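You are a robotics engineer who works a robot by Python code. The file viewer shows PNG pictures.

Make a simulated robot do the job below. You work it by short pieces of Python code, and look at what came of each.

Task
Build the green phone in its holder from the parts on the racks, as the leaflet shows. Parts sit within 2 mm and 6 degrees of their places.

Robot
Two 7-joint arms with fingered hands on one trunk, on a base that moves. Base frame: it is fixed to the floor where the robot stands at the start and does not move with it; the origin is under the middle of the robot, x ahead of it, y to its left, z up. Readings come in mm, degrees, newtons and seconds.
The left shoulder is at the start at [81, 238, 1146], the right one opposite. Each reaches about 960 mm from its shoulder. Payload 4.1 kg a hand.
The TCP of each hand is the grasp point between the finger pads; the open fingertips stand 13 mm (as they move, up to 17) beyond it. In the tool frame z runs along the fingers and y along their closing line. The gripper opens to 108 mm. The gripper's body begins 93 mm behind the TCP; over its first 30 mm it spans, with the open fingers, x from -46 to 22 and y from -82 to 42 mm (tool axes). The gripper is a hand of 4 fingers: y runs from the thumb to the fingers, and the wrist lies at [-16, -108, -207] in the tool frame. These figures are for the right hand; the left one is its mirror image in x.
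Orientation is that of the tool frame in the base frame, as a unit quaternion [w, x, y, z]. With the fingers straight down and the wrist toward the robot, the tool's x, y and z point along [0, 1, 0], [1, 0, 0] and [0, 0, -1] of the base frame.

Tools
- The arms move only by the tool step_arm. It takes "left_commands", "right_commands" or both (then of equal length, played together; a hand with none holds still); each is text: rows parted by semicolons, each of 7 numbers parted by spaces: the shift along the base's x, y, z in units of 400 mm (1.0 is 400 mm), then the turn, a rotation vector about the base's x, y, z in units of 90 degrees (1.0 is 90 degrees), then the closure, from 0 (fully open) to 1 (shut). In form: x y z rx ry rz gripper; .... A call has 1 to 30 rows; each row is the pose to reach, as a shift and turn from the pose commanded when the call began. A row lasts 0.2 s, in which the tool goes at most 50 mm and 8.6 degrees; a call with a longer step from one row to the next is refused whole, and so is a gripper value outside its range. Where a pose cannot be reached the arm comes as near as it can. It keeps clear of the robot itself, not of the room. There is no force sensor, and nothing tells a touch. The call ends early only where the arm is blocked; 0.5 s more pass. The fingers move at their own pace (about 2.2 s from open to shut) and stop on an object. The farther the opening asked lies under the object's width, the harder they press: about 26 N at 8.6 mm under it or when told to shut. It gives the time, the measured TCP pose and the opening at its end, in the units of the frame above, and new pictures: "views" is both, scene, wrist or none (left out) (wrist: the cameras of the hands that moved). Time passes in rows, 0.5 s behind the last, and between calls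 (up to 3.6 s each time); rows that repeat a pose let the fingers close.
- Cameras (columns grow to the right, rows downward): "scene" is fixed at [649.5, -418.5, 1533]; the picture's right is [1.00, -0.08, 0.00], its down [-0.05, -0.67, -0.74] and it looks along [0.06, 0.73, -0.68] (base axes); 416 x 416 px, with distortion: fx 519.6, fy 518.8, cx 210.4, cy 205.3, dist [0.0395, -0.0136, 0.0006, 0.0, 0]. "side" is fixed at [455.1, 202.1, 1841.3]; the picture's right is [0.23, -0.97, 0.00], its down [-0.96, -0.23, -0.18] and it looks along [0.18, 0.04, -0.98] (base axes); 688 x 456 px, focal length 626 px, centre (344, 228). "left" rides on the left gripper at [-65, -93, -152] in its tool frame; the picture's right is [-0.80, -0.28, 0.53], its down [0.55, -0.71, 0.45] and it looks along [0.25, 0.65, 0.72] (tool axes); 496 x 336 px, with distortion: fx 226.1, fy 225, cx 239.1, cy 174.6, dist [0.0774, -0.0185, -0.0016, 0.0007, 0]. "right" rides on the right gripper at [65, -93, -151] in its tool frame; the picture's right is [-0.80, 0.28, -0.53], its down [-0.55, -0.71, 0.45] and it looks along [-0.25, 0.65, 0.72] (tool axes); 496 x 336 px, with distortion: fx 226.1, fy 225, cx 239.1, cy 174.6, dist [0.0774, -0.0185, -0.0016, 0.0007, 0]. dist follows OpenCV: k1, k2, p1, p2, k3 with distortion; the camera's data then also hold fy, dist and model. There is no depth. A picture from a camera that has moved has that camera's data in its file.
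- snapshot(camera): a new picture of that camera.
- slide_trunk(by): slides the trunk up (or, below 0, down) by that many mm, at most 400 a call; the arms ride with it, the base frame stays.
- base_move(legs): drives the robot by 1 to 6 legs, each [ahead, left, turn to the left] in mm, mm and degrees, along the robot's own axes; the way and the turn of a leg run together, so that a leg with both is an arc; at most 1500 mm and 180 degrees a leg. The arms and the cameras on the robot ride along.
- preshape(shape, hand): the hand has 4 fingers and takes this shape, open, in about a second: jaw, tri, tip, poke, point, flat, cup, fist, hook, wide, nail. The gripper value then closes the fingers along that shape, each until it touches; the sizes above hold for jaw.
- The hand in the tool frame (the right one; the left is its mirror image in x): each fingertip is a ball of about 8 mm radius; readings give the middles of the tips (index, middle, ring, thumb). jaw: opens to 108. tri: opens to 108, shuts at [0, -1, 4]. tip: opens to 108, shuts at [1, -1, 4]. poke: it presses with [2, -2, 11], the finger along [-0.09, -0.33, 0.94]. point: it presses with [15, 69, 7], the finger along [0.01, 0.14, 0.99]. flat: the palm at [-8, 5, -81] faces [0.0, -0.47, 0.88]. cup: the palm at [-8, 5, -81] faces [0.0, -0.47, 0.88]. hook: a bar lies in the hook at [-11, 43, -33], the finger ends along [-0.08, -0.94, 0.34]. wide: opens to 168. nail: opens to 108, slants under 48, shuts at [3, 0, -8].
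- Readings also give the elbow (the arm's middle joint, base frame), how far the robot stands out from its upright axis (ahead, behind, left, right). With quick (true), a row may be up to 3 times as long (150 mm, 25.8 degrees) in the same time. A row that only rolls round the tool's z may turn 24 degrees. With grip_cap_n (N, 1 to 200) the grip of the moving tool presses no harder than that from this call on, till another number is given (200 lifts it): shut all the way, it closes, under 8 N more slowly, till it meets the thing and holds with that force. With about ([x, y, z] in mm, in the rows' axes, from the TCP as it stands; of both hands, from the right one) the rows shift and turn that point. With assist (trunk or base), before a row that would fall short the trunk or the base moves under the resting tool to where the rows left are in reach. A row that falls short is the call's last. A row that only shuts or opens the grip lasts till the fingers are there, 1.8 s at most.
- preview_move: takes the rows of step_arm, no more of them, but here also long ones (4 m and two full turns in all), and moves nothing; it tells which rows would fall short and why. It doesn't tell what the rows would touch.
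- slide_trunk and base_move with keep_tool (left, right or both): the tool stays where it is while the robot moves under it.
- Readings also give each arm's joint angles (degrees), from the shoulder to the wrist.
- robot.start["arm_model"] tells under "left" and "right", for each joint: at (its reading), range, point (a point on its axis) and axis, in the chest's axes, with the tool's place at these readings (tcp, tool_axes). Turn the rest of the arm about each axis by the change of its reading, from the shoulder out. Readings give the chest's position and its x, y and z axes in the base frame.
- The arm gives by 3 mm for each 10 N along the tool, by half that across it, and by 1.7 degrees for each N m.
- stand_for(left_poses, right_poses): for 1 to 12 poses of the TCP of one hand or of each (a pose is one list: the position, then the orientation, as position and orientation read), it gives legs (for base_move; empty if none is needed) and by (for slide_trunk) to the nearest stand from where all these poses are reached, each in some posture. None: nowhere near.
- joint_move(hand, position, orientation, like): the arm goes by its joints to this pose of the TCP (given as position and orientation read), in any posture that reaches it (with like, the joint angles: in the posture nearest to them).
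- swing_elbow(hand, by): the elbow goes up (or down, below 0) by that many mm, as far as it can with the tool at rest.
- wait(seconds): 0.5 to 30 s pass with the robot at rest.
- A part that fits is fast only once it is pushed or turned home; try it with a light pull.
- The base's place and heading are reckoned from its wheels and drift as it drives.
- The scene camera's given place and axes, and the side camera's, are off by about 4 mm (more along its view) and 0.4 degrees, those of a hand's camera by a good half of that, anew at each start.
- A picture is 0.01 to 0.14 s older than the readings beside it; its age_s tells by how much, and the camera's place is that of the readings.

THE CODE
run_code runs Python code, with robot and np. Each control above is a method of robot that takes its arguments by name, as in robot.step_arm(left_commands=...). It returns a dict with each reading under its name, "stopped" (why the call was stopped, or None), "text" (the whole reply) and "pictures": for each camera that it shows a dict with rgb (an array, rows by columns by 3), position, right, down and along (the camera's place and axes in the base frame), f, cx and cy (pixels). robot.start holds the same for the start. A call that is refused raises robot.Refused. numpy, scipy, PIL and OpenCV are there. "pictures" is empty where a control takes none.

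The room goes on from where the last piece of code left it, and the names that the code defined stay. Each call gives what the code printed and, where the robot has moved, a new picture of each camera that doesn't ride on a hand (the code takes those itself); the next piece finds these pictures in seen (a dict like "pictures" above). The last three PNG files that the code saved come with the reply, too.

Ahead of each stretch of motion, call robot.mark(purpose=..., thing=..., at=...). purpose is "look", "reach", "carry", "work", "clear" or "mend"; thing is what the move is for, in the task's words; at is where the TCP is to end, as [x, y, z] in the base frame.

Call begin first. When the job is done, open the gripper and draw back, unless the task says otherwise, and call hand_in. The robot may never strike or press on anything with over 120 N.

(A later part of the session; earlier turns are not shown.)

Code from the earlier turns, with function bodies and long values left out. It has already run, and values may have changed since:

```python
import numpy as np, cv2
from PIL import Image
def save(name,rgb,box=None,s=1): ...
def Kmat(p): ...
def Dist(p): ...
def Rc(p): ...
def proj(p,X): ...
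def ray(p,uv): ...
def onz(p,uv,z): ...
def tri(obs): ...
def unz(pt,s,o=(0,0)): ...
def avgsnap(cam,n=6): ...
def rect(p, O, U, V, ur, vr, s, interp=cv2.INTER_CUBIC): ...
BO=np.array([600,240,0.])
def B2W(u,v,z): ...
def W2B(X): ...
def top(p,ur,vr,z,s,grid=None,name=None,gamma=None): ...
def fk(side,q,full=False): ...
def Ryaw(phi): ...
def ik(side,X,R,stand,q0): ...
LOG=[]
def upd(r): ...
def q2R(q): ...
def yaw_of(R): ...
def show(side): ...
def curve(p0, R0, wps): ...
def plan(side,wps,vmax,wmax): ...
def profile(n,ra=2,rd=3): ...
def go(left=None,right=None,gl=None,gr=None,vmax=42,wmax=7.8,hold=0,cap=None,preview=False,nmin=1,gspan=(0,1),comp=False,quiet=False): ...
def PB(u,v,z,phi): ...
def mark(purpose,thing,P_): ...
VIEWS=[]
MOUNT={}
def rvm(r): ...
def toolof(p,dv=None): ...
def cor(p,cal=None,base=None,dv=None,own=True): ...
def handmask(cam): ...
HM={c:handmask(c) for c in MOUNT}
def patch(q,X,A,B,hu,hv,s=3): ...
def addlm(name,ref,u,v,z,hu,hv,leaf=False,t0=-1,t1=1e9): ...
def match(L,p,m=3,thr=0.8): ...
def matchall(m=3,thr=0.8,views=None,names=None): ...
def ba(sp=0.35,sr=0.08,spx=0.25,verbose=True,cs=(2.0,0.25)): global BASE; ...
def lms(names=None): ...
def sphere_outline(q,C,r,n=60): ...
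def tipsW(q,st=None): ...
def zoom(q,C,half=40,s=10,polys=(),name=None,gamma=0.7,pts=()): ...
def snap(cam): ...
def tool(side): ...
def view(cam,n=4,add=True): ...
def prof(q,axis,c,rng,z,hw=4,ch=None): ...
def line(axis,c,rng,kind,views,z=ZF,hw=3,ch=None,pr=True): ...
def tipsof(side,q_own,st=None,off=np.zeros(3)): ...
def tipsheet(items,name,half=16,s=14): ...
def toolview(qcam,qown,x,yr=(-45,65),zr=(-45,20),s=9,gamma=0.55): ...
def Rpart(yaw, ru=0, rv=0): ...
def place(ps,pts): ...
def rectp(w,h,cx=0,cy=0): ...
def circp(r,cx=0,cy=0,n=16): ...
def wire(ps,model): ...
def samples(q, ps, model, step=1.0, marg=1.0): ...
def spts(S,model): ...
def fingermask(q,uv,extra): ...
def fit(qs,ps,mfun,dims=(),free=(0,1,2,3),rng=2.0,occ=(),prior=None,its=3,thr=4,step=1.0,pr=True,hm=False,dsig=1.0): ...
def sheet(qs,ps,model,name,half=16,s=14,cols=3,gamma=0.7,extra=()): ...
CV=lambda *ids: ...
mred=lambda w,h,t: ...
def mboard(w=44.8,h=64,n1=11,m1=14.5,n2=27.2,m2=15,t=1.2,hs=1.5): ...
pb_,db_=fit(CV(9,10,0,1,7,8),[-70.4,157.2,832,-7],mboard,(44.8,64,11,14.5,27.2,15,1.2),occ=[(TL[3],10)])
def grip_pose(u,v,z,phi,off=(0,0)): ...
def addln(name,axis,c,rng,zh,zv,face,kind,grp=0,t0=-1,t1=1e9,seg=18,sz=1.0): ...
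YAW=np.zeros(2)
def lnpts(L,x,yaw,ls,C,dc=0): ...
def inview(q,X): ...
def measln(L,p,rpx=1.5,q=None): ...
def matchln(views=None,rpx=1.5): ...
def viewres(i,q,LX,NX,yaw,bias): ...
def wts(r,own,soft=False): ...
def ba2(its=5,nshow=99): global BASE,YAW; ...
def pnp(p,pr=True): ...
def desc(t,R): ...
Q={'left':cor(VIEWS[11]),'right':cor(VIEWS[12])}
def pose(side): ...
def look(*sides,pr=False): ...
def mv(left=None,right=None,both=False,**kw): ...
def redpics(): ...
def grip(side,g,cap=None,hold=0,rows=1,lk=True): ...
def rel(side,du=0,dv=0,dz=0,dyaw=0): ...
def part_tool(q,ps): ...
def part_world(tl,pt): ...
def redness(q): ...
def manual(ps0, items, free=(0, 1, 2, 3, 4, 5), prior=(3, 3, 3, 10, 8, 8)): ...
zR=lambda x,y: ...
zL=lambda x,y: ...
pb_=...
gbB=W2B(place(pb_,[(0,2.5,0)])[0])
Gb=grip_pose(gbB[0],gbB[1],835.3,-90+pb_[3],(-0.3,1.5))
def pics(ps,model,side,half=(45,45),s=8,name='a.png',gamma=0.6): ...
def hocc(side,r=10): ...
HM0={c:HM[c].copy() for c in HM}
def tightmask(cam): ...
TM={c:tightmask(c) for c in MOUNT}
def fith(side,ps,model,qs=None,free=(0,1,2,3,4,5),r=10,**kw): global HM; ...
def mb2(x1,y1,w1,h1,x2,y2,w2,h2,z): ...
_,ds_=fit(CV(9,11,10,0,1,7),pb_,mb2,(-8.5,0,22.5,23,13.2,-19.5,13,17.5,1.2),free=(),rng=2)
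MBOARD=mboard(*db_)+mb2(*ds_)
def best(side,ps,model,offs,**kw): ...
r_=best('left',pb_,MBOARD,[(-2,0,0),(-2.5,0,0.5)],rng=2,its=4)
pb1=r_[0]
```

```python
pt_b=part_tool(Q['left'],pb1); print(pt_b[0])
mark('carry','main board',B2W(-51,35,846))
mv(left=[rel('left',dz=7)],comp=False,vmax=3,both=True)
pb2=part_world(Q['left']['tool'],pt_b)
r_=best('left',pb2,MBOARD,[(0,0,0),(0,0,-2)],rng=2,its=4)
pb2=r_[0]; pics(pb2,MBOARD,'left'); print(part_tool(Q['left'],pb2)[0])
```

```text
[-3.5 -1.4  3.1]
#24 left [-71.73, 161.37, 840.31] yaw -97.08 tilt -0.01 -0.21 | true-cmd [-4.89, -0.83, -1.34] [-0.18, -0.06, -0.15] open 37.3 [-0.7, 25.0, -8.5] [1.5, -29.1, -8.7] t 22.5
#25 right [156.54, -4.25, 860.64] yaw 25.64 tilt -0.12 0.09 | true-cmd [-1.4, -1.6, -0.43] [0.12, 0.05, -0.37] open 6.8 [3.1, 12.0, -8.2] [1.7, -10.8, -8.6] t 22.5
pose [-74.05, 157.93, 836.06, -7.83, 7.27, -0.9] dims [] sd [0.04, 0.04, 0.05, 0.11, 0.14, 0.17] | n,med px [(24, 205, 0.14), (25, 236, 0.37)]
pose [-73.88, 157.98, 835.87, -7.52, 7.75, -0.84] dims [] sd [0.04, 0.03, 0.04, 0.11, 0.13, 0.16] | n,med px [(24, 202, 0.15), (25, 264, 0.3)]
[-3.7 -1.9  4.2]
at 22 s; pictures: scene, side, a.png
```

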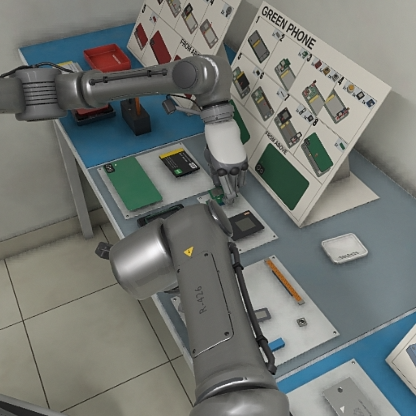

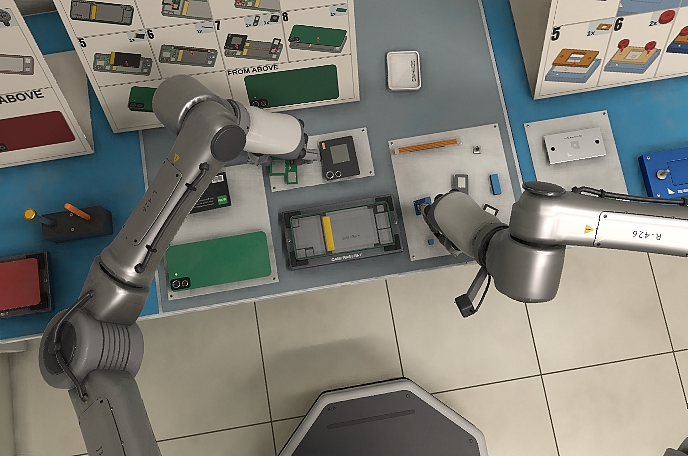

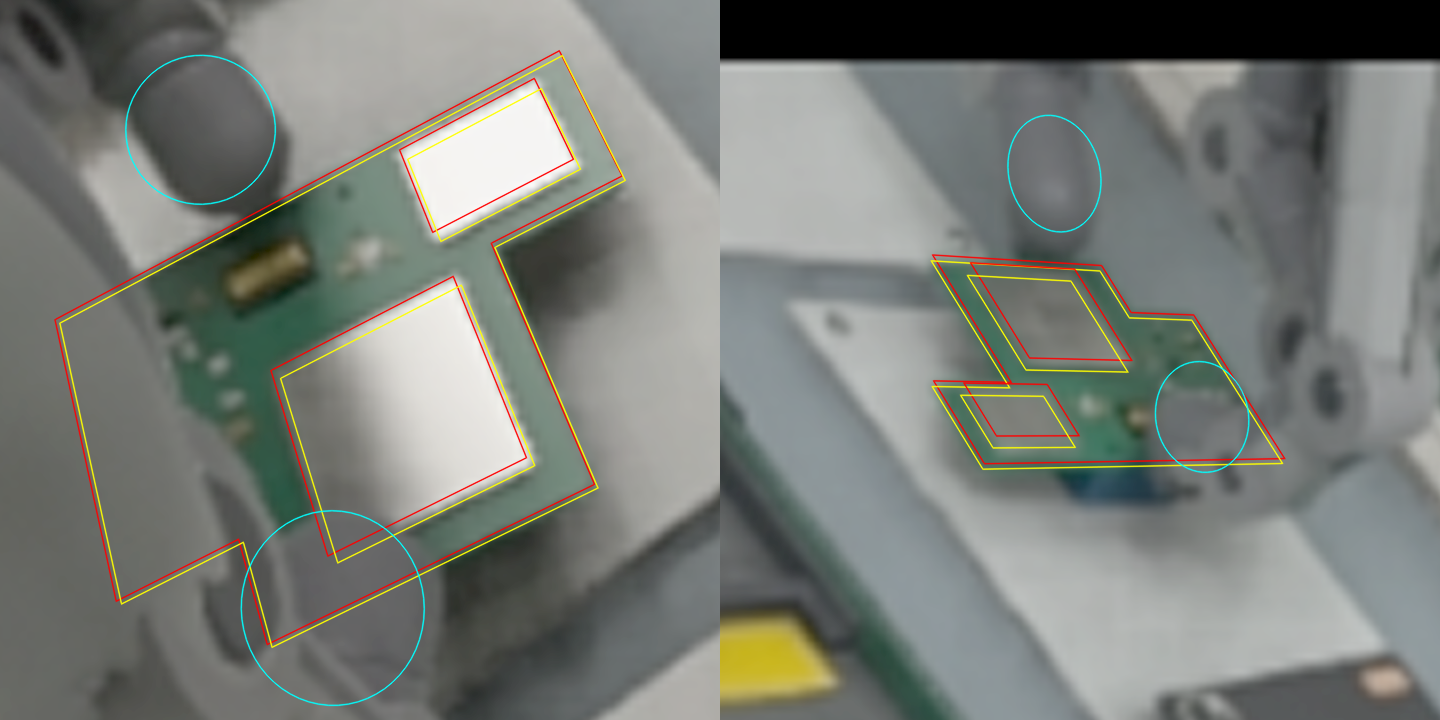

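```python
ba2(its=3,nshow=3)
HV=[0,1,4,7,8,9,10,11,12,14,18,20,24]
ZF=836.1
for a in [('u',-73.9,(18,46),'+'),('u',-28.2,(18,46),'-'),('v',64.9,(-58,-32),'-'),('v',0.1,(-43,-32),'+'),('v',0.1,(-70,-62),'+'),('u',-64,(54,62),'dark'),('u',-47.3,(3,9),'dark'),('v',51.2,(-71,-66),'dark'),('v',14.2,(-70,-63),'dark')]:
    line(*a,HV,z=ZF,hw=1.8)
for s in Q: Q[s]=cor(VIEWS[Q[s]['id']])
print(YAW)
```

```text
left [-1.47, -1.68, 1.45, 0.3, 0.2, -0.1] [0.47, 0.48, 0.45, 0.05, 0.05, 0.1] bias -0.02
right [1.53, -0.07, -1.37, -0.37, 0.01, -0.09] [0.49, 0.48, 0.43, 0.04, 0.05, 0.1] bias -0.01
side [-1.71, 0.46, -3.83, -0.0, -0.05, 0.17] [1.2, 0.98, 1.35, 0.05, 0.06, 0.09] bias -0.05
scene [0.53, 5.24, 1.23, -0.26, 0.99, -0.06] [1.34, 1.11, 1.16, 0.04, 0.04, 0.09] bias -0.08
yaw [0.12, 0.07]
view 23 right pts 12 0.03 ln 37 0.05 [0.12, 0.04, 0.03, 0.06, 0.01, -0.02]
view 24 left pts 4 0.05 ln 43 0.02 [0.1, 0.1, -0.32, -0.09, 0.07, 0.06]
view 25 right pts 12 0.03 ln 37 0.05 [0.26, 0.05, -0.03, 0.06, 0.01, -0.02]
u -73.9 + 18:(-1.19) -73.95 | 10:(-1.06) -74.05 | 1:(-0.48) -74.20 | 8:(-0.05) -74.05 | 4:(0.22) -75.20 | 0:(0.52) -73.70 | 9:(0.54) -73.55 | 11:(0.61) -73.05 | 24:(0.65) -72.80 | 20:(0.67) -72.65 |
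u -28.2 - 14:(-1.15) -28.75 | 12:(-1.11) -29.05 | 18:(-0.93) -28.35 | 10:(-0.83) -27.95 | 1:(-0.31) -29.05 | 7:(-0.09) -28.20 | 8:(-0.01) -28.05 | 4:(0.33) -28.25 | 0:(0.67) -28.05 | 9:(0.80) -27.90 | 11:(0.90) -27.90 | 24:(0.95) -27.90 | 20:(0.98) -27.90 |
v 64.9 - 20:(-0.28) 63.40 | 24:(-0.28) 63.40 | 11:(-0.25) 63.45 | 9:(-0.23) 63.55 | 7:(0.17) 64.50 | 8:(0.21) 64.55 | 0:(0.35) 64.55 | 4:(0.40) 64.50 | 1:(0.47) 64.65 | 10:(0.93) 64.55 | 18:(1.02) 64.45 | 12:(1.21) 64.50 | 14:(1.26) 64.40 |
v 0.1 + 20:(-0.72) -0.50 | 24:(-0.71) -0.50 | 11:(-0.66) -0.50 | 9:(-0.59) -0.50 | 7:(0.00) -0.45 | 0:(0.14) 0.00 | 8:(0.15) 0.10 | 1:(0.24) 1.40 | 4:(0.25) 0.55 | 10:(0.60) -0.75 | 18:(0.66) -0.40 | 12:(0.77) 0.40 | 14:(0.81) 0.65 |
v 0.1 + 20:(-0.72) -0.60 | 24:(-0.71) -0.55 | 11:(-0.66) -0.65 | 9:(-0.59) -0.55 | 0:(0.14) 0.05 | 8:(0.15) 0.05 | 1:(0.24) 1.65 | 4:(0.25) 0.60 | 10:(0.60) -0.85 | 18:(0.66) -0.45 | 12:(0.77) 0.35 |
u -64 dark 14:(-1.40) -64.75 | 12:(-1.36) -64.80 | 18:(-1.13) -65.00 | 10:(-1.01) -64.60 | 1:(-0.44) -64.10 | 7:(-0.18) -63.95 | 8:(-0.04) -64.00 | 4:(0.24) -63.75 | 0:(0.55) -63.40 | 9:(0.60) -63.40 | 11:(0.67) -63.30 | 24:(0.72) -63.30 | 20:(0.74) -63.30 |
u -47.3 dark 14:(-1.29) -48.05 | 12:(-1.24) -48.05 | 18:(-1.04) -47.95 | 10:(-0.93) -47.90 | 1:(-0.38) -47.55 | 7:(-0.14) -47.40 | 8:(-0.02) -47.35 | 4:(0.28) -47.15 | 0:(0.61) -46.90 | 9:(0.69) -46.80 | 11:(0.78) -46.80 | 24:(0.83) -46.80 | 20:(0.85) -46.80 |
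v 51.2 dark 20:(-0.38) 50.45 | 24:(-0.37) 50.40 | 11:(-0.33) 50.45 | 9:(-0.30) 50.50 | 7:(0.14) 50.80 | 8:(0.20) 50.60 | 0:(0.31) 50.95 | 4:(0.37) 50.95 | 1:(0.42) 51.15 | 10:(0.86) 51.25 | 18:(0.94) 51.30 | 12:(1.11) 51.50 | 14:(1.16) 51.45 |
v 14.2 dark 20:(-0.63) 13.45 | 24:(-0.61) 13.45 | 11:(-0.57) 13.50 | 9:(-0.51) 13.55 | 8:(0.16) 13.90 | 0:(0.19) 13.80 | 4:(0.28) 13.90 | 1:(0.29) 13.90 | 10:(0.67) 14.00 | 18:(0.73) 14.10 | 12:(0.86) 14.05 |
[0.1 0.1]
at 22 s; pictures: none, as the robot has not moved
```

```python
def tool_for(ps,pt):
    ps=list(ps)+[0]*(6-len(ps)); R=Rpart(*ps[3:6])@pt[1].T; return (B2W(*ps[:3])-R@pt[0],R)
pb2=fith('left',np.array(pb2)+[0,-0.4,0,0,0,0],MBOARD,its=4)
pt_b=part_tool(Q['left'],pb2)
BT=[-51.1,32.0,852,0.07,2.5,4]
mark('carry','main board',tool_for(BT,pt_b))
mv(left=[tool_for([-72,150,856,-6.5,6.5,0],pt_b),tool_for([-54,50,864,-1,3,3.5],pt_b),tool_for(BT,pt_b)],vmax=22,both=True)
pb3=part_world(Q['left']['tool'],pt_b); print(pb3)
r_=best('left',pb3,MBOARD,[(0,0,0),(0,0,0,0,4)],rng=2,its=4)
pb3=r_[0]; print(part_tool(Q['left'],pb3)[0],pt_b[0])
def pocket(u0,u1,v0,v1,z=836.2): return (np.array([B2W(u,v,z) for u,v in((u0,v0),(u1,v0),(u1,v1),(u0,v1))]),(255,0,255))
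def pics(ps,model,side,half=(45,45),s=8,name='a.png',gamma=0.6,extra=(),tips=False,plain=False):
    T=tipsof(side,Q[side]); ex=lambda q:([(sphere_outline(q,T[k],8),(0,255,255)) for k in(0,3)] if tips else [])+list(extra)
    o='left' if side=='right' else 'right'
    im=np.hstack([zoom(q,B2W(*ps[:3]),half,s,wire(ps,model)+ex(q),gamma=gamma) for q in(Q[side],Q[o])])
    if plain: im=np.vstack([im,np.hstack([zoom(q,B2W(*ps[:3]),half,s,gamma=gamma) for q in(Q[side],Q[o])])])
    Image.fromarray(im).save(name)
pics(pb3,MBOARD,'left')
```

```text
pose [-73.88, 157.56, 835.84, -7.49, 7.71, -0.74] dims [] sd [0.04, 0.03, 0.04, 0.11, 0.13, 0.16] | n,med px [(24, 205, 0.17), (25, 262, 0.3)]
#26 left [-46.68, 37.38, 857.3] yaw -89.33 tilt -5.30 4.08 | true-cmd [-2.4, 0.03, 0.0] [0.35, 0.25, -0.09] open 36.9 [-0.7, 25.0, -8.5] [1.5, -29.1, -8.7] t 24.7
#27 right [156.42, -4.4, 860.56] yaw 25.65 tilt -0.16 0.06 | true-cmd [-1.52, -1.75, -0.51] [0.08, 0.08, -0.36] open 6.8 [3.1, 12.0, -8.2] [1.7, -10.8, -8.6] t 24.7
[-49.   33.1 853.2   0.2   2.5   4.7]
pose [-49.44, 32.92, 853.7, -0.01, 1.99, 4.37] dims [] sd [0.03, 0.03, 0.04, 0.09, 0.11, 0.13] | n,med px [(26, 215, 0.17), (27, 276, 0.29)]
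pose [-49.44, 32.93, 853.7, -0.03, 2.02, 4.37] dims [] sd [0.03, 0.03, 0.04, 0.09, 0.11, 0.13] | n,med px [(26, 220, 0.17), (27, 275, 0.28)]
[-4.1 -2.5  4.2] [-3.9 -2.1  4.7]
at 25 s; pictures: scene, side, a.png
```

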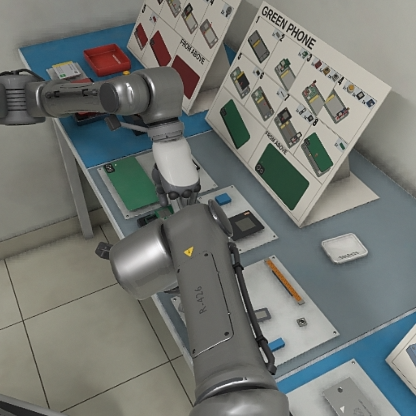

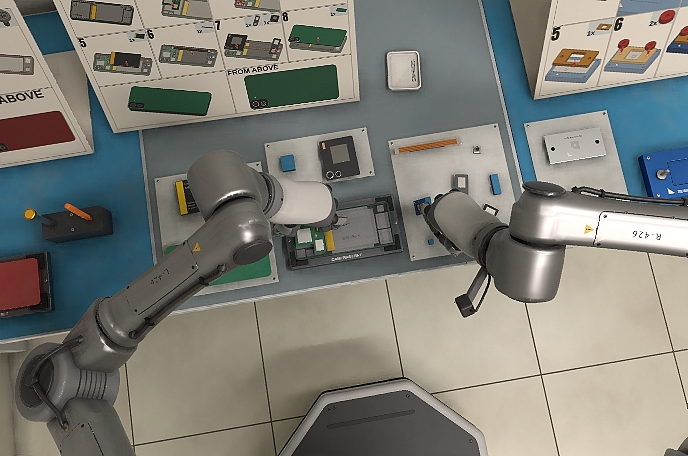

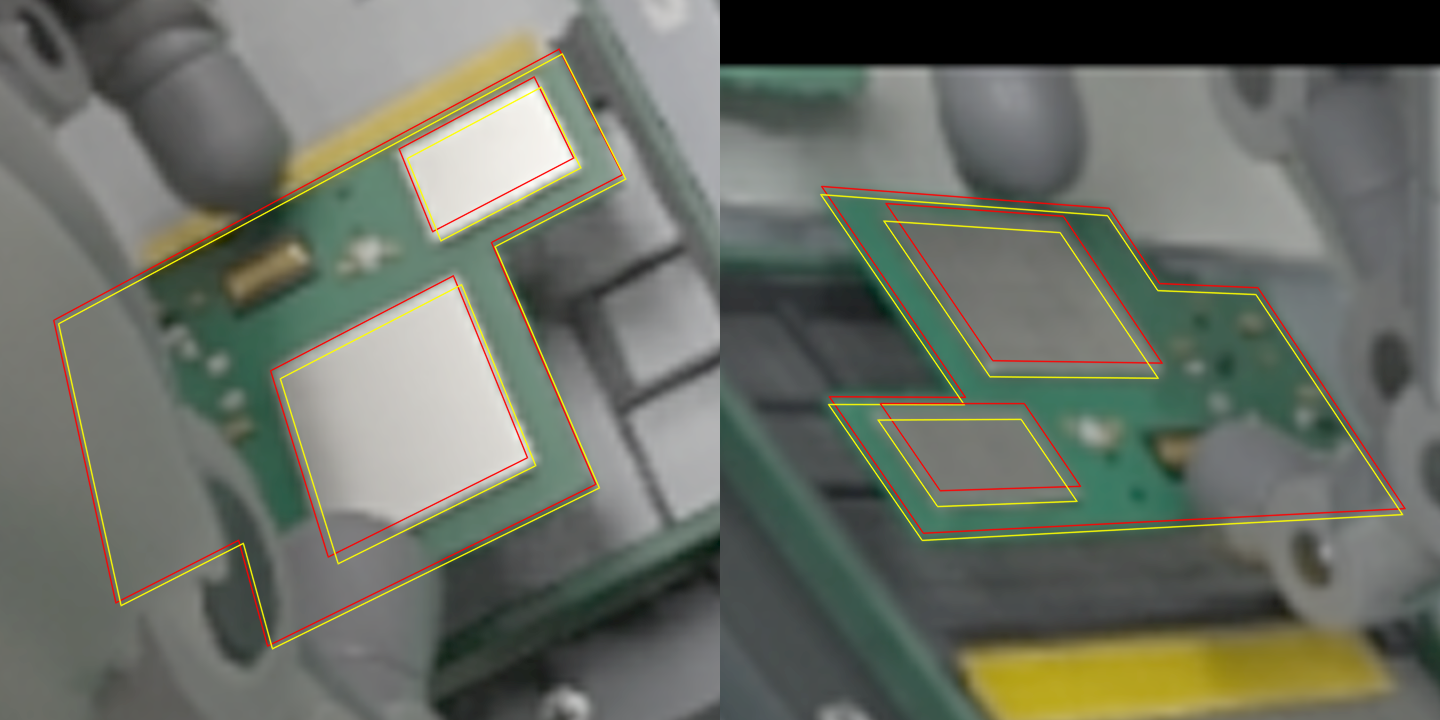

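```python
pnp(VIEWS[26]);pnp(VIEWS[27])
pt_b=part_tool(Q['left'],pb3)
BT=[-51.1,32.0,845,0.07,2.0,4.3]
mv(left=[tool_for(BT,pt_b)],vmax=4,both=True)
pb3=part_world(Q['left']['tool'],pt_b); print(pb3)
pb3=fith('left',pb3,MBOARD,rng=1.5,its=4); print(part_tool(Q['left'],pb3)[0],pt_b[0])
pics(pb3,MBOARD,'left',extra=[pocket(-74.1,-28.1,-0.5,64.5,840.3)])
```

```text
pnp 26 left 23 med 0.11 dv [0.76, -0.69, 0.29, 0.29, 0.14, -0.11] sd [0.05, 0.08, 0.13]
pnp 27 right 48 med 0.04 dv [0.16, 0.03, -0.04, 0.07, 0.01, -0.02] sd [0.06, 0.08, 0.16]
#28 left [-48.48, 36.3, 849.18] yaw -89.36 tilt -5.47 3.92 | true-cmd [-2.53, -0.14, 0.58] [0.19, 0.39, -0.19] open 36.9 [-0.7, 25.0, -8.5] [1.5, -29.1, -8.7] t 25.9
#29 right [156.36, -4.6, 860.7] yaw 25.65 tilt -0.15 0.06 | true-cmd [-1.57, -1.95, -0.38] [0.08, 0.07, -0.36] open 6.8 [3.1, 12.0, -8.2] [1.7, -10.8, -8.6] t 25.9
[-51.2  31.8 845.6  -0.    1.8   4.2]
pose [-51.23, 31.79, 845.85, 0.1, 2.12, 4.02] dims [] sd [0.03, 0.03, 0.04, 0.09, 0.14, 0.14] | n,med px [(28, 224, 0.23), (29, 250, 0.23)]
[-4.1 -2.6  3.9] [-4.1 -2.5  4.2]
at 26 s; pictures: scene, side, a.png
```

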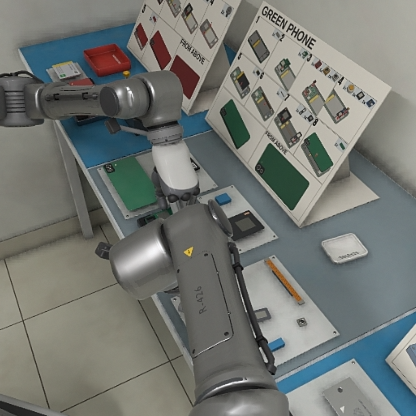

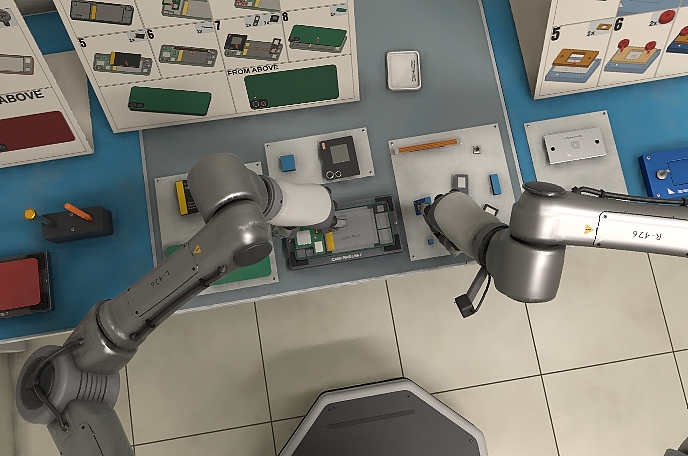

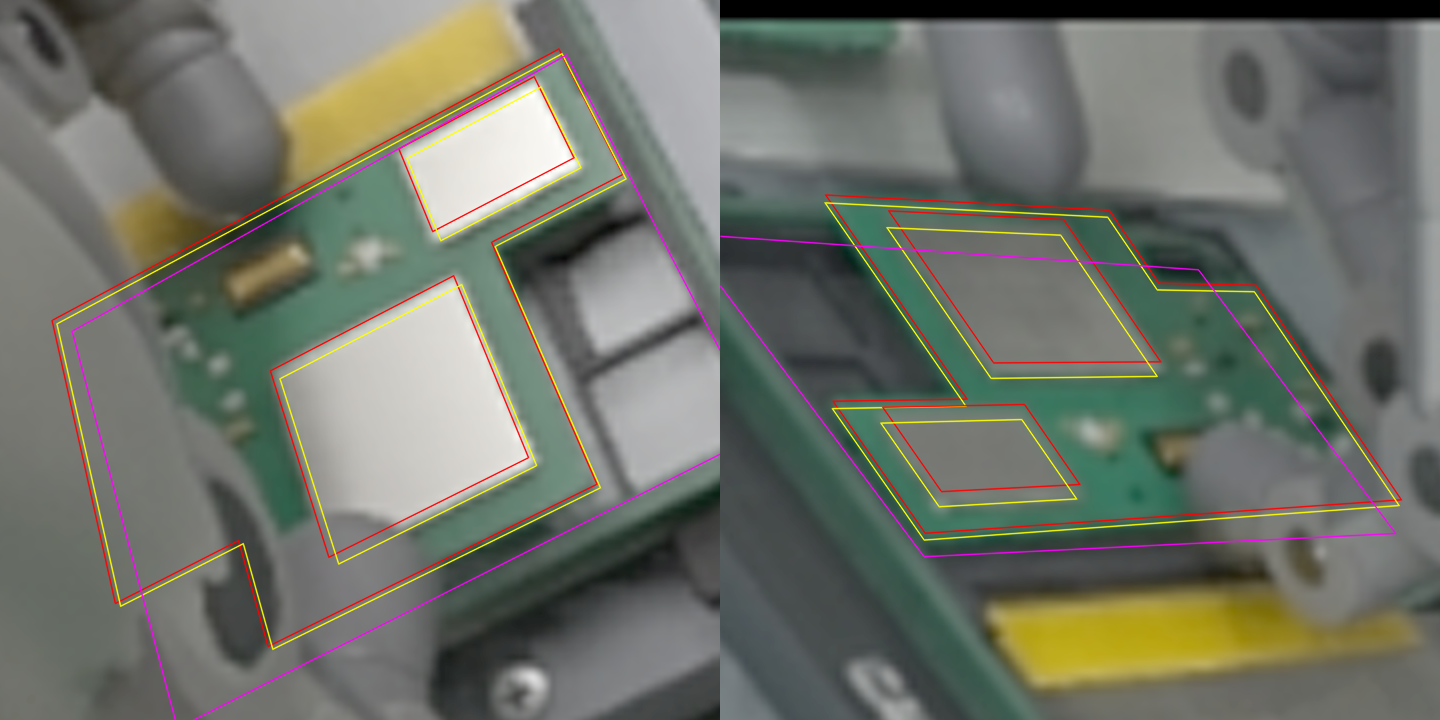

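```python
pt_b=part_tool(Q['left'],pb3)
BT=[-51.05,32.1,840.6,0.07,2.1,4.0]
mark('carry','main board',tool_for(BT,pt_b))
mv(left=[tool_for(BT,pt_b)],vmax=2.5,both=True)
pb3=part_world(Q['left']['tool'],pt_b); print(pb3)
pb3=fith('left',pb3,MBOARD,rng=1.5,its=4); print(part_tool(Q['left'],pb3)[0],pt_b[0])
print(W2B(place(pb3,[(x,y,-1.05) for x,y in MBOARD[0][0]])).round(2).tolist())
pics(pb3,MBOARD,'left',extra=[pocket(-74.1,-28.1,-0.5,64.5,840.3)],plain=True,half=(45,40))
```

```text
#30 left [-48.96, 35.75, 845.76] yaw -89.37 tilt -5.45 3.96 | true-cmd [-3.19, -0.99, 2.4] [0.26, 0.38, -0.16] open 37.3 [-0.7, 25.0, -8.5] [1.5, -29.1, -8.7] t 27.2
#31 right [156.52, -4.69, 860.93] yaw 25.64 tilt -0.14 0.05 | true-cmd [-1.41, -2.04, -0.14] [0.08, 0.06, -0.37] open 6.8 [3.1, 12.0, -8.2] [1.7, -10.8, -8.6] t 27.2
[-51.7  31.2 842.4   0.1   2.1   4.1]
pose [-51.47, 31.38, 842.08, 0.62, 2.09, 4.35] dims [] sd [0.04, 0.03, 0.04, 0.1, 0.14, 0.18] | n,med px [(30, 211, 0.25), (31, 264, 0.26)]
[-4.  -2.3  4.2] [-4.1 -2.6  3.9]
[[-46.05, -0.72, 839.44], [-28.72, -0.51, 838.13], [-29.32, 63.89, 840.53], [-63.41, 63.47, 843.11], [-63.27, 49.15, 842.58], [-74.24, 49.01, 843.41], [-73.91, 13.94, 842.1], [-46.19, 14.28, 840.0]]
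at 27 s; pictures: scene, side, a.png
```

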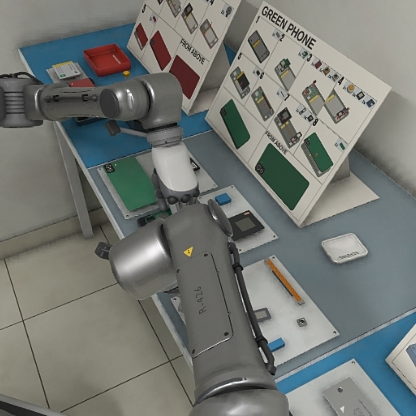

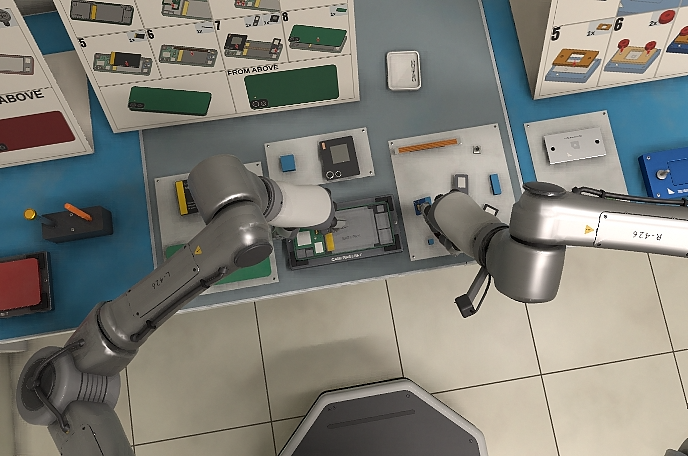

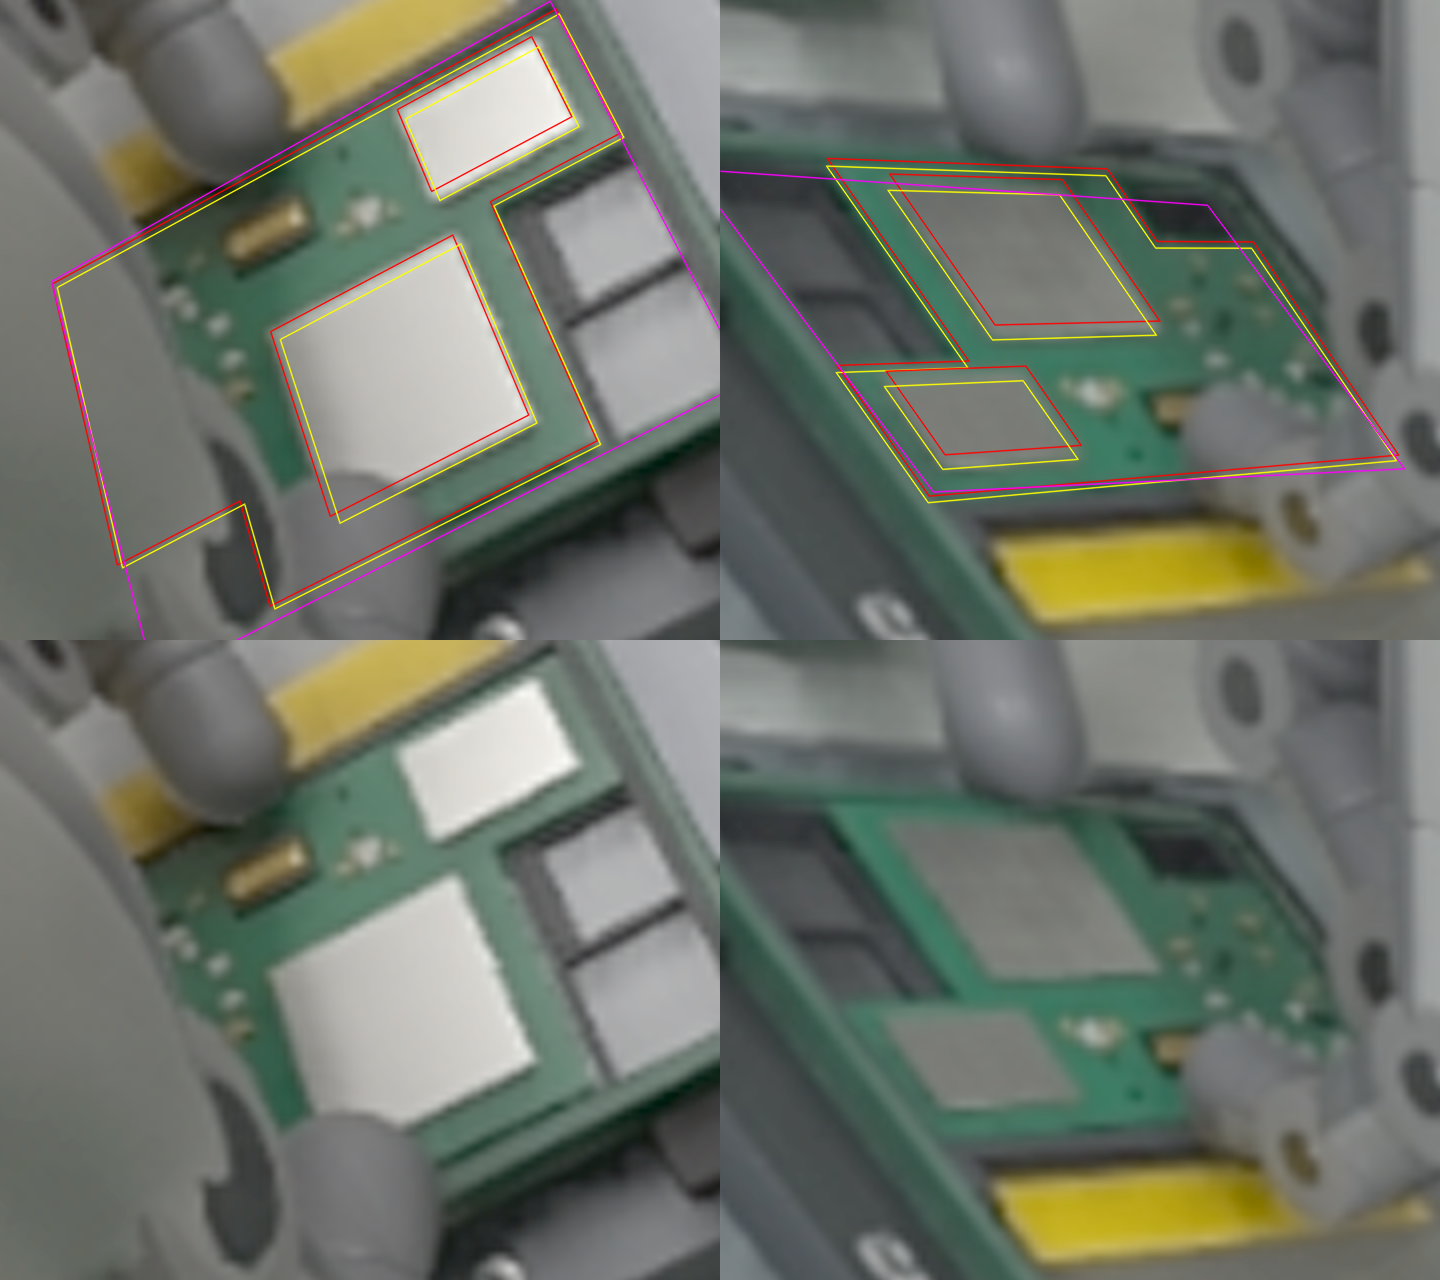

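```python
def offof(i,k):
    s=VIEWS[i]['cam']; t,R=cor(VIEWS[i])['tool']; c,Rc_=LOG[k][1][s]; return (c-t,Rc_@R.T)
def withoff(T,off): return (T[0]+off[0],off[1]@T[1])
offL=offof(28,-2); print(W2B(offL[0]+BO))
BT=[-51.0,32.2,840.8,0.07,1.4,6.6]
mv(left=[withoff(tool_for(BT,pt_b),offL)],comp=False,vmax=1.5,wmax=1.5,both=True)
pb3=part_world(Q['left']['tool'],pt_b); print(pb3)
pb3=fith('left',pb3,MBOARD,rng=1.5,its=4); print(part_tool(Q['left'],pb3)[0],pt_b[0])
print(W2B(place(pb3,[(x,y,-1.05) for x,y in MBOARD[0][0]])).round(2).tolist())
pics(pb3,MBOARD,'left',extra=[pocket(-74.1,-28.1,-0.5,64.5,840.0)],plain=True,half=(45,40))
```

```text
[ 2.5  0.1 -0.6]
#32 left [-48.45, 36.05, 846.21] yaw -89.13 tilt -5.94 6.29 | true-cmd [-2.87, -0.83, 2.83] [0.13, 0.07, 0.04] open 35.9 [-1.3, 23.5, -8.1] [0.9, -30.1, -8.3] t 28.3
#33 right [156.34, -4.55, 860.74] yaw 25.66 tilt -0.15 0.06 | true-cmd [-1.6, -1.9, -0.33] [0.09, 0.07, -0.35] open 6.8 [3.1, 12.0, -8.2] [1.7, -10.8, -8.6] t 28.3
[-51.3  31.5 843.    0.3   1.6   6.4]
pose [-52.23, 31.63, 842.42, 0.12, 1.72, 5.36] dims [] sd [0.03, 0.03, 0.04, 0.09, 0.14, 0.17] | n,med px [(32, 192, 0.13), (33, 272, 0.25)]
[-3.9 -3.4  4.6] [-4.1 -2.6  3.9]
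[[-47.12, -0.53, 839.92], [-29.81, -0.47, 838.29], [-29.86, 63.94, 840.24], [-63.89, 63.82, 843.43], [-63.88, 49.49, 842.99], [-74.83, 49.45, 844.02], [-74.81, 14.37, 842.96], [-47.13, 14.47, 840.37]]
at 28 s; pictures: scene, side, a.png
```

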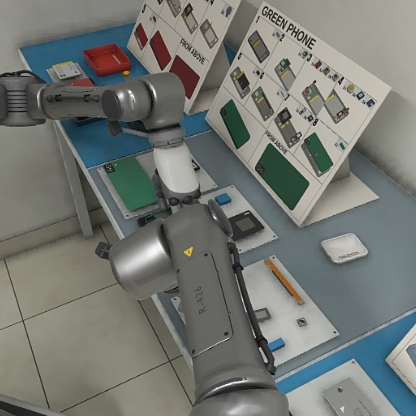

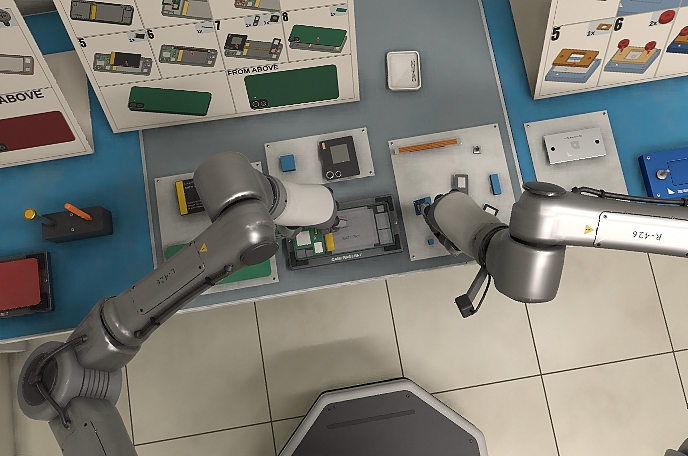

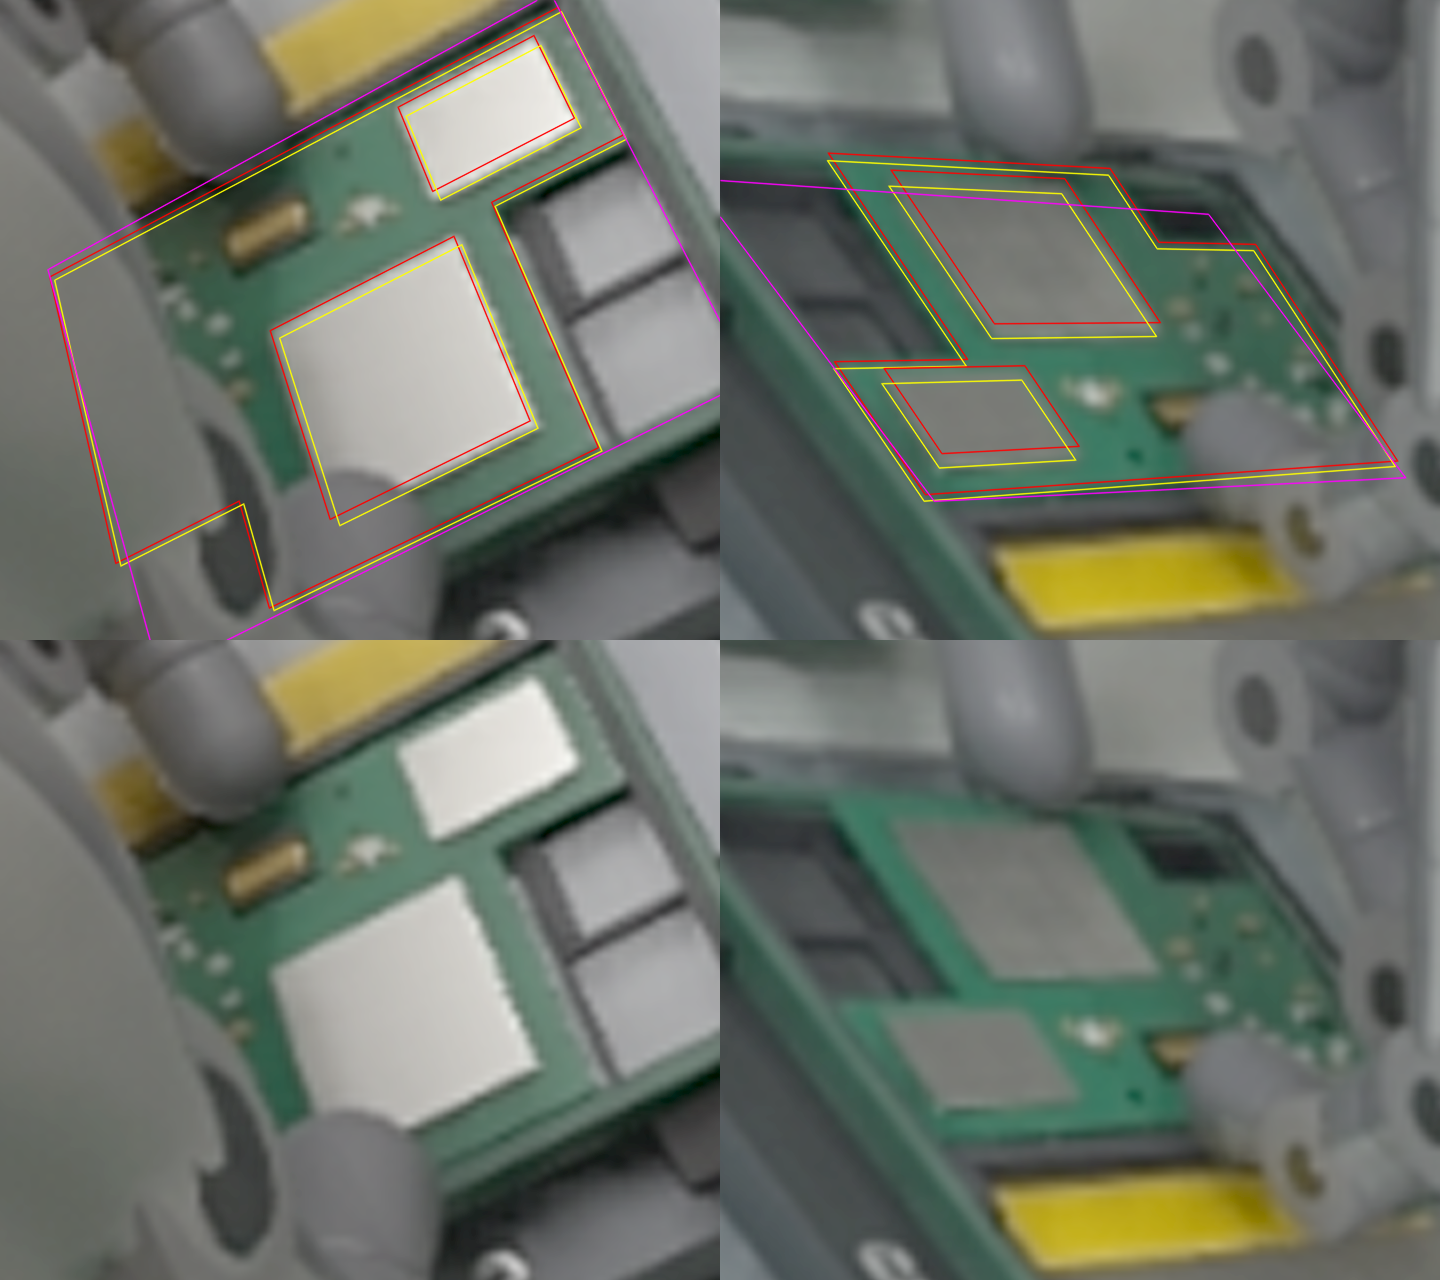

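```python
pt_b=part_tool(Q['left'],pb3)
BT=[-51.0,32.1,842.4,0.07,1.6,5.2]
mv(left=[withoff(tool_for(BT,pt_b),offL)],comp=False,vmax=1.5,wmax=1.5,both=True)
def rep(side,pt,model,t=1.05,**kw):
    p=part_world(Q[side]['tool'],pt); print('by hand',p.round(2).tolist())
    p=fith(side,p,model,rng=1.5,its=4,**kw); print('in tool',part_tool(Q[side],p)[0],pt[0])
    print(W2B(place(p,[(x,y,model[0][1]) for x,y in model[0][0]])).round(2).tolist()); return p
pb3=rep('left',pt_b,MBOARD)
```

```text
#34 left [-47.99, 35.81, 847.12] yaw -89.06 tilt -5.94 5.92 | true-cmd [-3.3, -0.87, 1.51] [0.06, 0.19, -0.08] open 35.1 [-0.9, 23.1, -7.1] [0.7, -28.7, -7.6] t 29.6
#35 right [156.43, -4.52, 860.93] yaw 25.63 tilt -0.18 0.02 | true-cmd [-1.5, -1.86, -0.14] [0.03, 0.08, -0.37] open 6.8 [3.1, 12.0, -8.2] [1.7, -10.8, -8.6] t 29.6
by hand [-51.75, 31.37, 843.3, 0.19, 1.72, 5.0]
pose [-51.63, 31.36, 842.84, 0.56, 1.56, 6.04] dims [] sd [0.03, 0.03, 0.04, 0.1, 0.15, 0.18] | n,med px [(34, 199, 0.23), (35, 266, 0.25)]
in tool [-3.9 -3.2  5.1] [-3.9 -3.4  4.6]
[[-46.3, -0.76, 840.35], [-29.01, -0.56, 838.52], [-29.54, 63.85, 840.34], [-63.54, 63.47, 843.93], [-63.42, 49.14, 843.52], [-74.36, 49.02, 844.68], [-74.07, 13.94, 843.68], [-46.42, 14.25, 840.77]]
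at 30 s; pictures: scene, side
```

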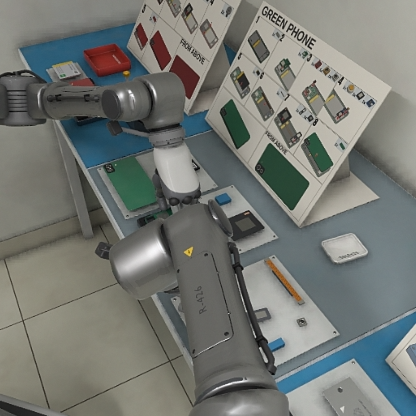

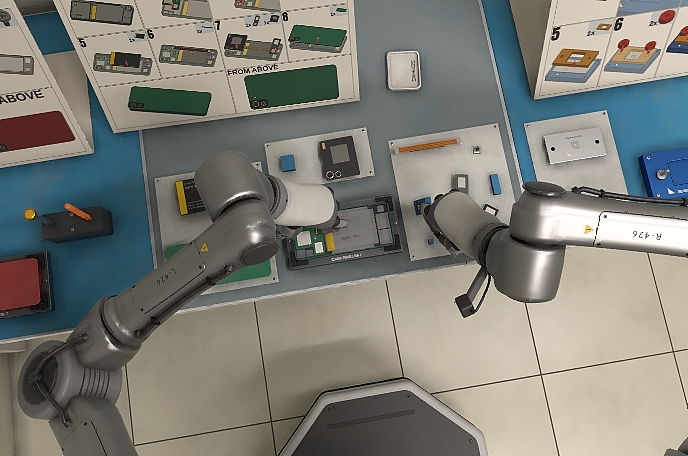

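```python
pt_b=part_tool(Q['left'],pb3)
mv(left=[rel('left',0.8,0.9,0.1,-0.2)],comp=False,vmax=1.5,both=True)
pb3=rep('left',pt_b,MBOARD)
pics(pb3,MBOARD,'left',extra=[pocket(-74.1,-28.1,-0.5,64.5,840.0)],plain=True,half=(45,40))
```

```text
#36 left [-46.78, 36.34, 846.76] yaw -89.10 tilt -5.96 6.37 | true-cmd [-2.88, -1.23, 1.05] [0.46, 0.4, 0.09] open 35.1 [-1.8, 23.9, -6.6] [0.7, -28.7, -7.6] t 30.5
#37 right [156.28, -4.76, 861.33] yaw 25.61 tilt -0.20 -0.04 | true-cmd [-1.65, -2.1, 0.26] [-0.03, 0.08, -0.39] open 6.8 [3.1, 12.0, -8.2] [1.7, -10.8, -8.6] t 30.5
by hand [-50.45, 31.9, 842.51, 0.52, 1.54, 6.48]
pose [-50.6, 31.62, 842.96, -0.2, 1.66, 6.24] dims [] sd [0.03, 0.03, 0.04, 0.09, 0.15, 0.19] | n,med px [(36, 183, 0.13), (37, 267, 0.25)]
in tool [-4.2 -3.4  4.7] [-3.9 -3.2  5.1]
[[-45.7, -0.57, 840.44], [-28.42, -0.61, 838.55], [-28.09, 63.81, 840.38], [-62.08, 63.88, 844.1], [-62.15, 49.55, 843.69], [-73.08, 49.57, 844.89], [-73.26, 14.49, 843.89], [-45.62, 14.43, 840.87]]
at 31 s; pictures: scene, side, a.png
```

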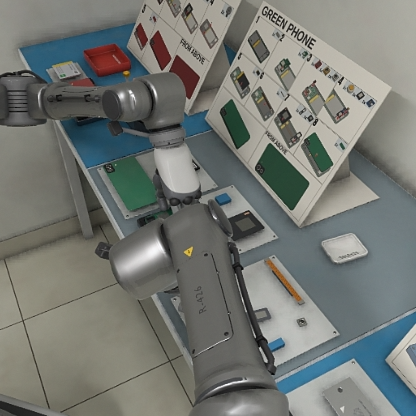

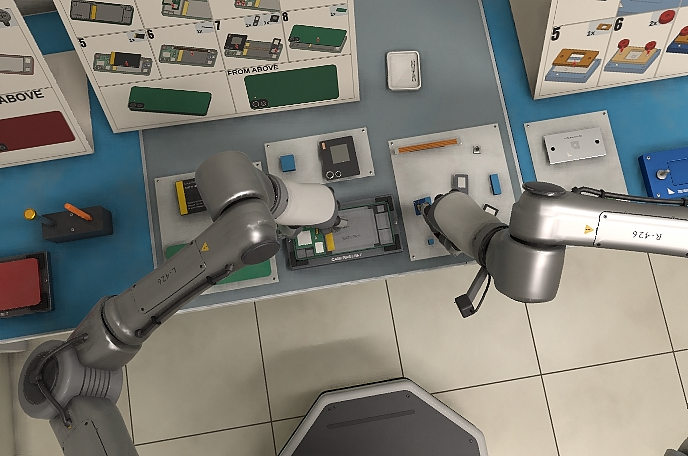

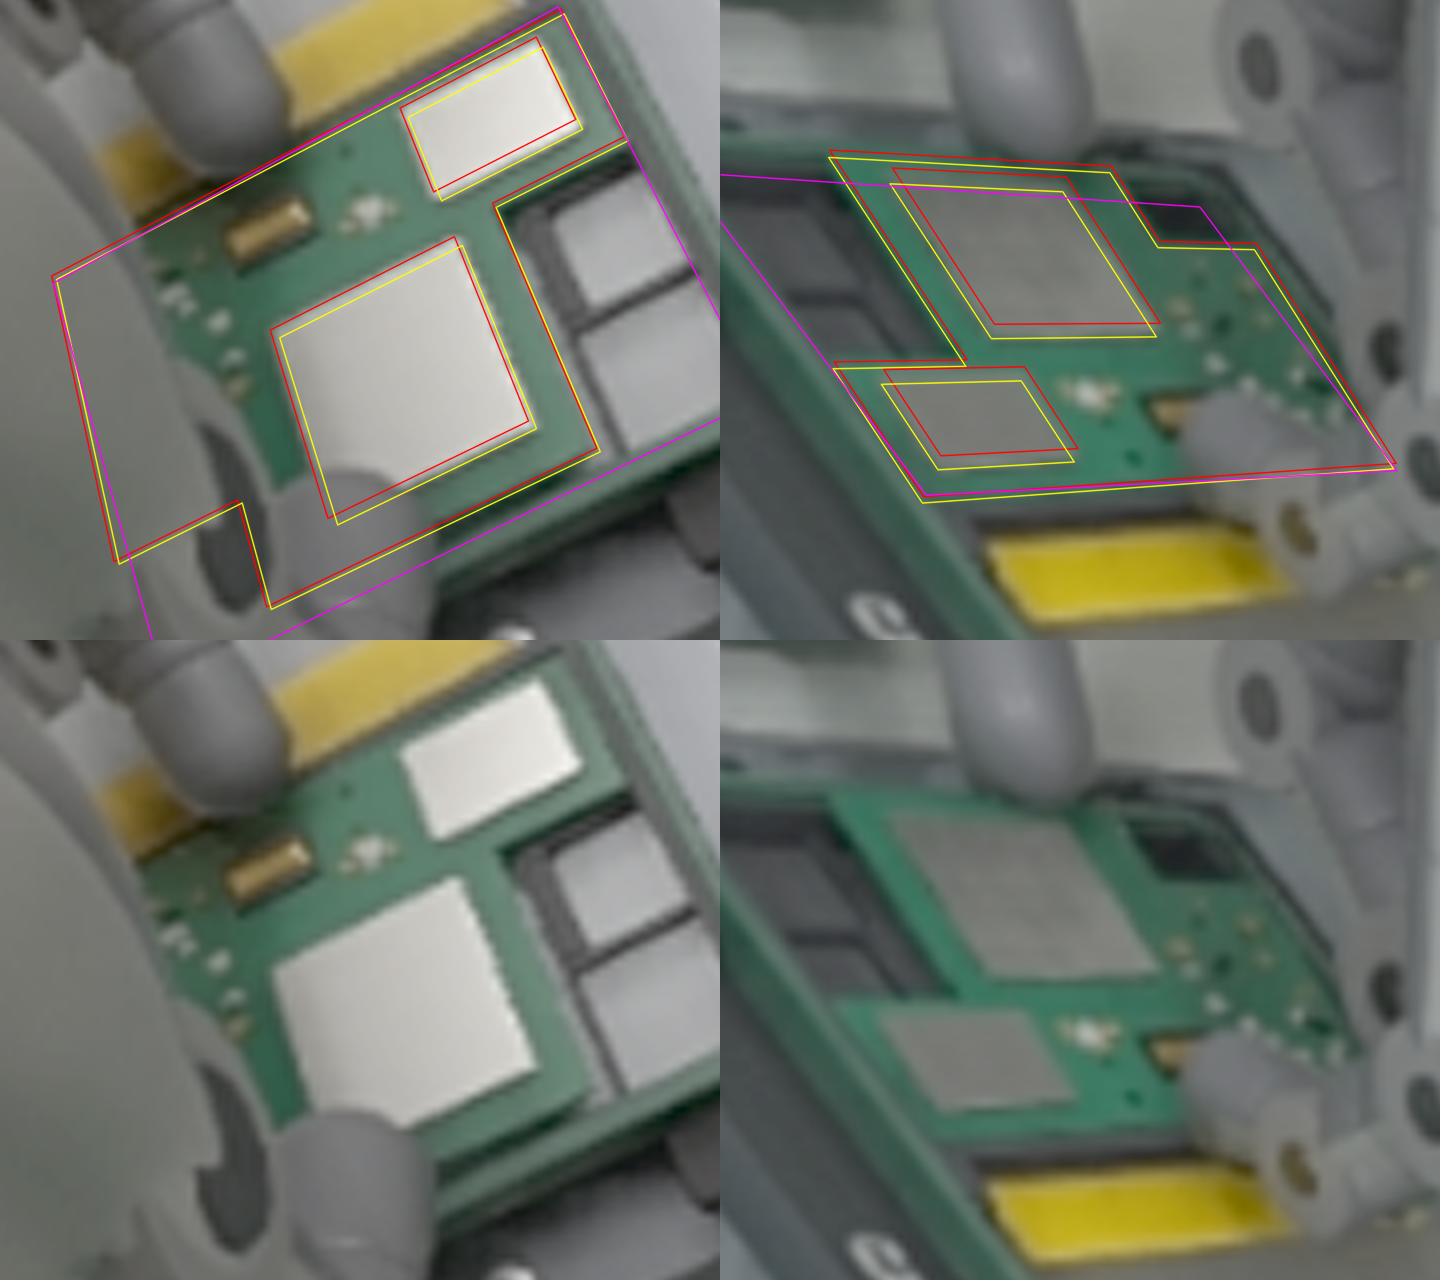

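```python
mark('clear','main board',Q['left']['tool'][0])
r=grip('left',0.58)
BF=np.array([-51.1,32.0,837.3,0.07,0,0])
r_=best('left',BF,MBOARD,[(0,0,0),(0,0,1,0,0,3),(0,0,2,0,3,0)],rng=2,its=4)
pb4=r_[0]
pics(pb4,MBOARD,'left',plain=True,half=(45,40))
```

```text
#38 left [-46.26, 36.5, 846.37] yaw -89.10 tilt -5.95 6.44 | true-cmd [-2.36, -1.08, 0.65] [0.52, 0.41, 0.09] open 45.6 [0.6, 30.0, -7.6] [2.1, -31.1, -7.8] t 31.5
#39 right [156.31, -4.78, 861.3] yaw 25.57 tilt -0.23 -0.05 | true-cmd [-1.63, -2.13, 0.23] [-0.05, 0.1, -0.44] open 6.8 [3.1, 12.0, -8.2] [1.7, -10.8, -8.6] t 31.5
pose [-50.76, 32.16, 835.8, 0.76, 0.38, -4.0] dims [] sd [0.05, 0.05, 0.07, 0.15, 0.19, 0.23] | n,med px [(38, 164, 0.37), (39, 166, 0.39)]
pose [-50.53, 32.5, 840.45, -0.95, 1.64, 8.21] dims [] sd [0.03, 0.04, 0.06, 0.11, 0.17, 0.14] | n,med px [(38, 208, 0.18), (39, 202, 0.32)]
pose [-50.55, 32.5, 840.5, -0.89, 1.9, 8.27] dims [] sd [0.04, 0.04, 0.06, 0.11, 0.19, 0.14] | n,med px [(38, 208, 0.17), (39, 189, 0.32)]
at 32 s; pictures: scene, side, a.png
```

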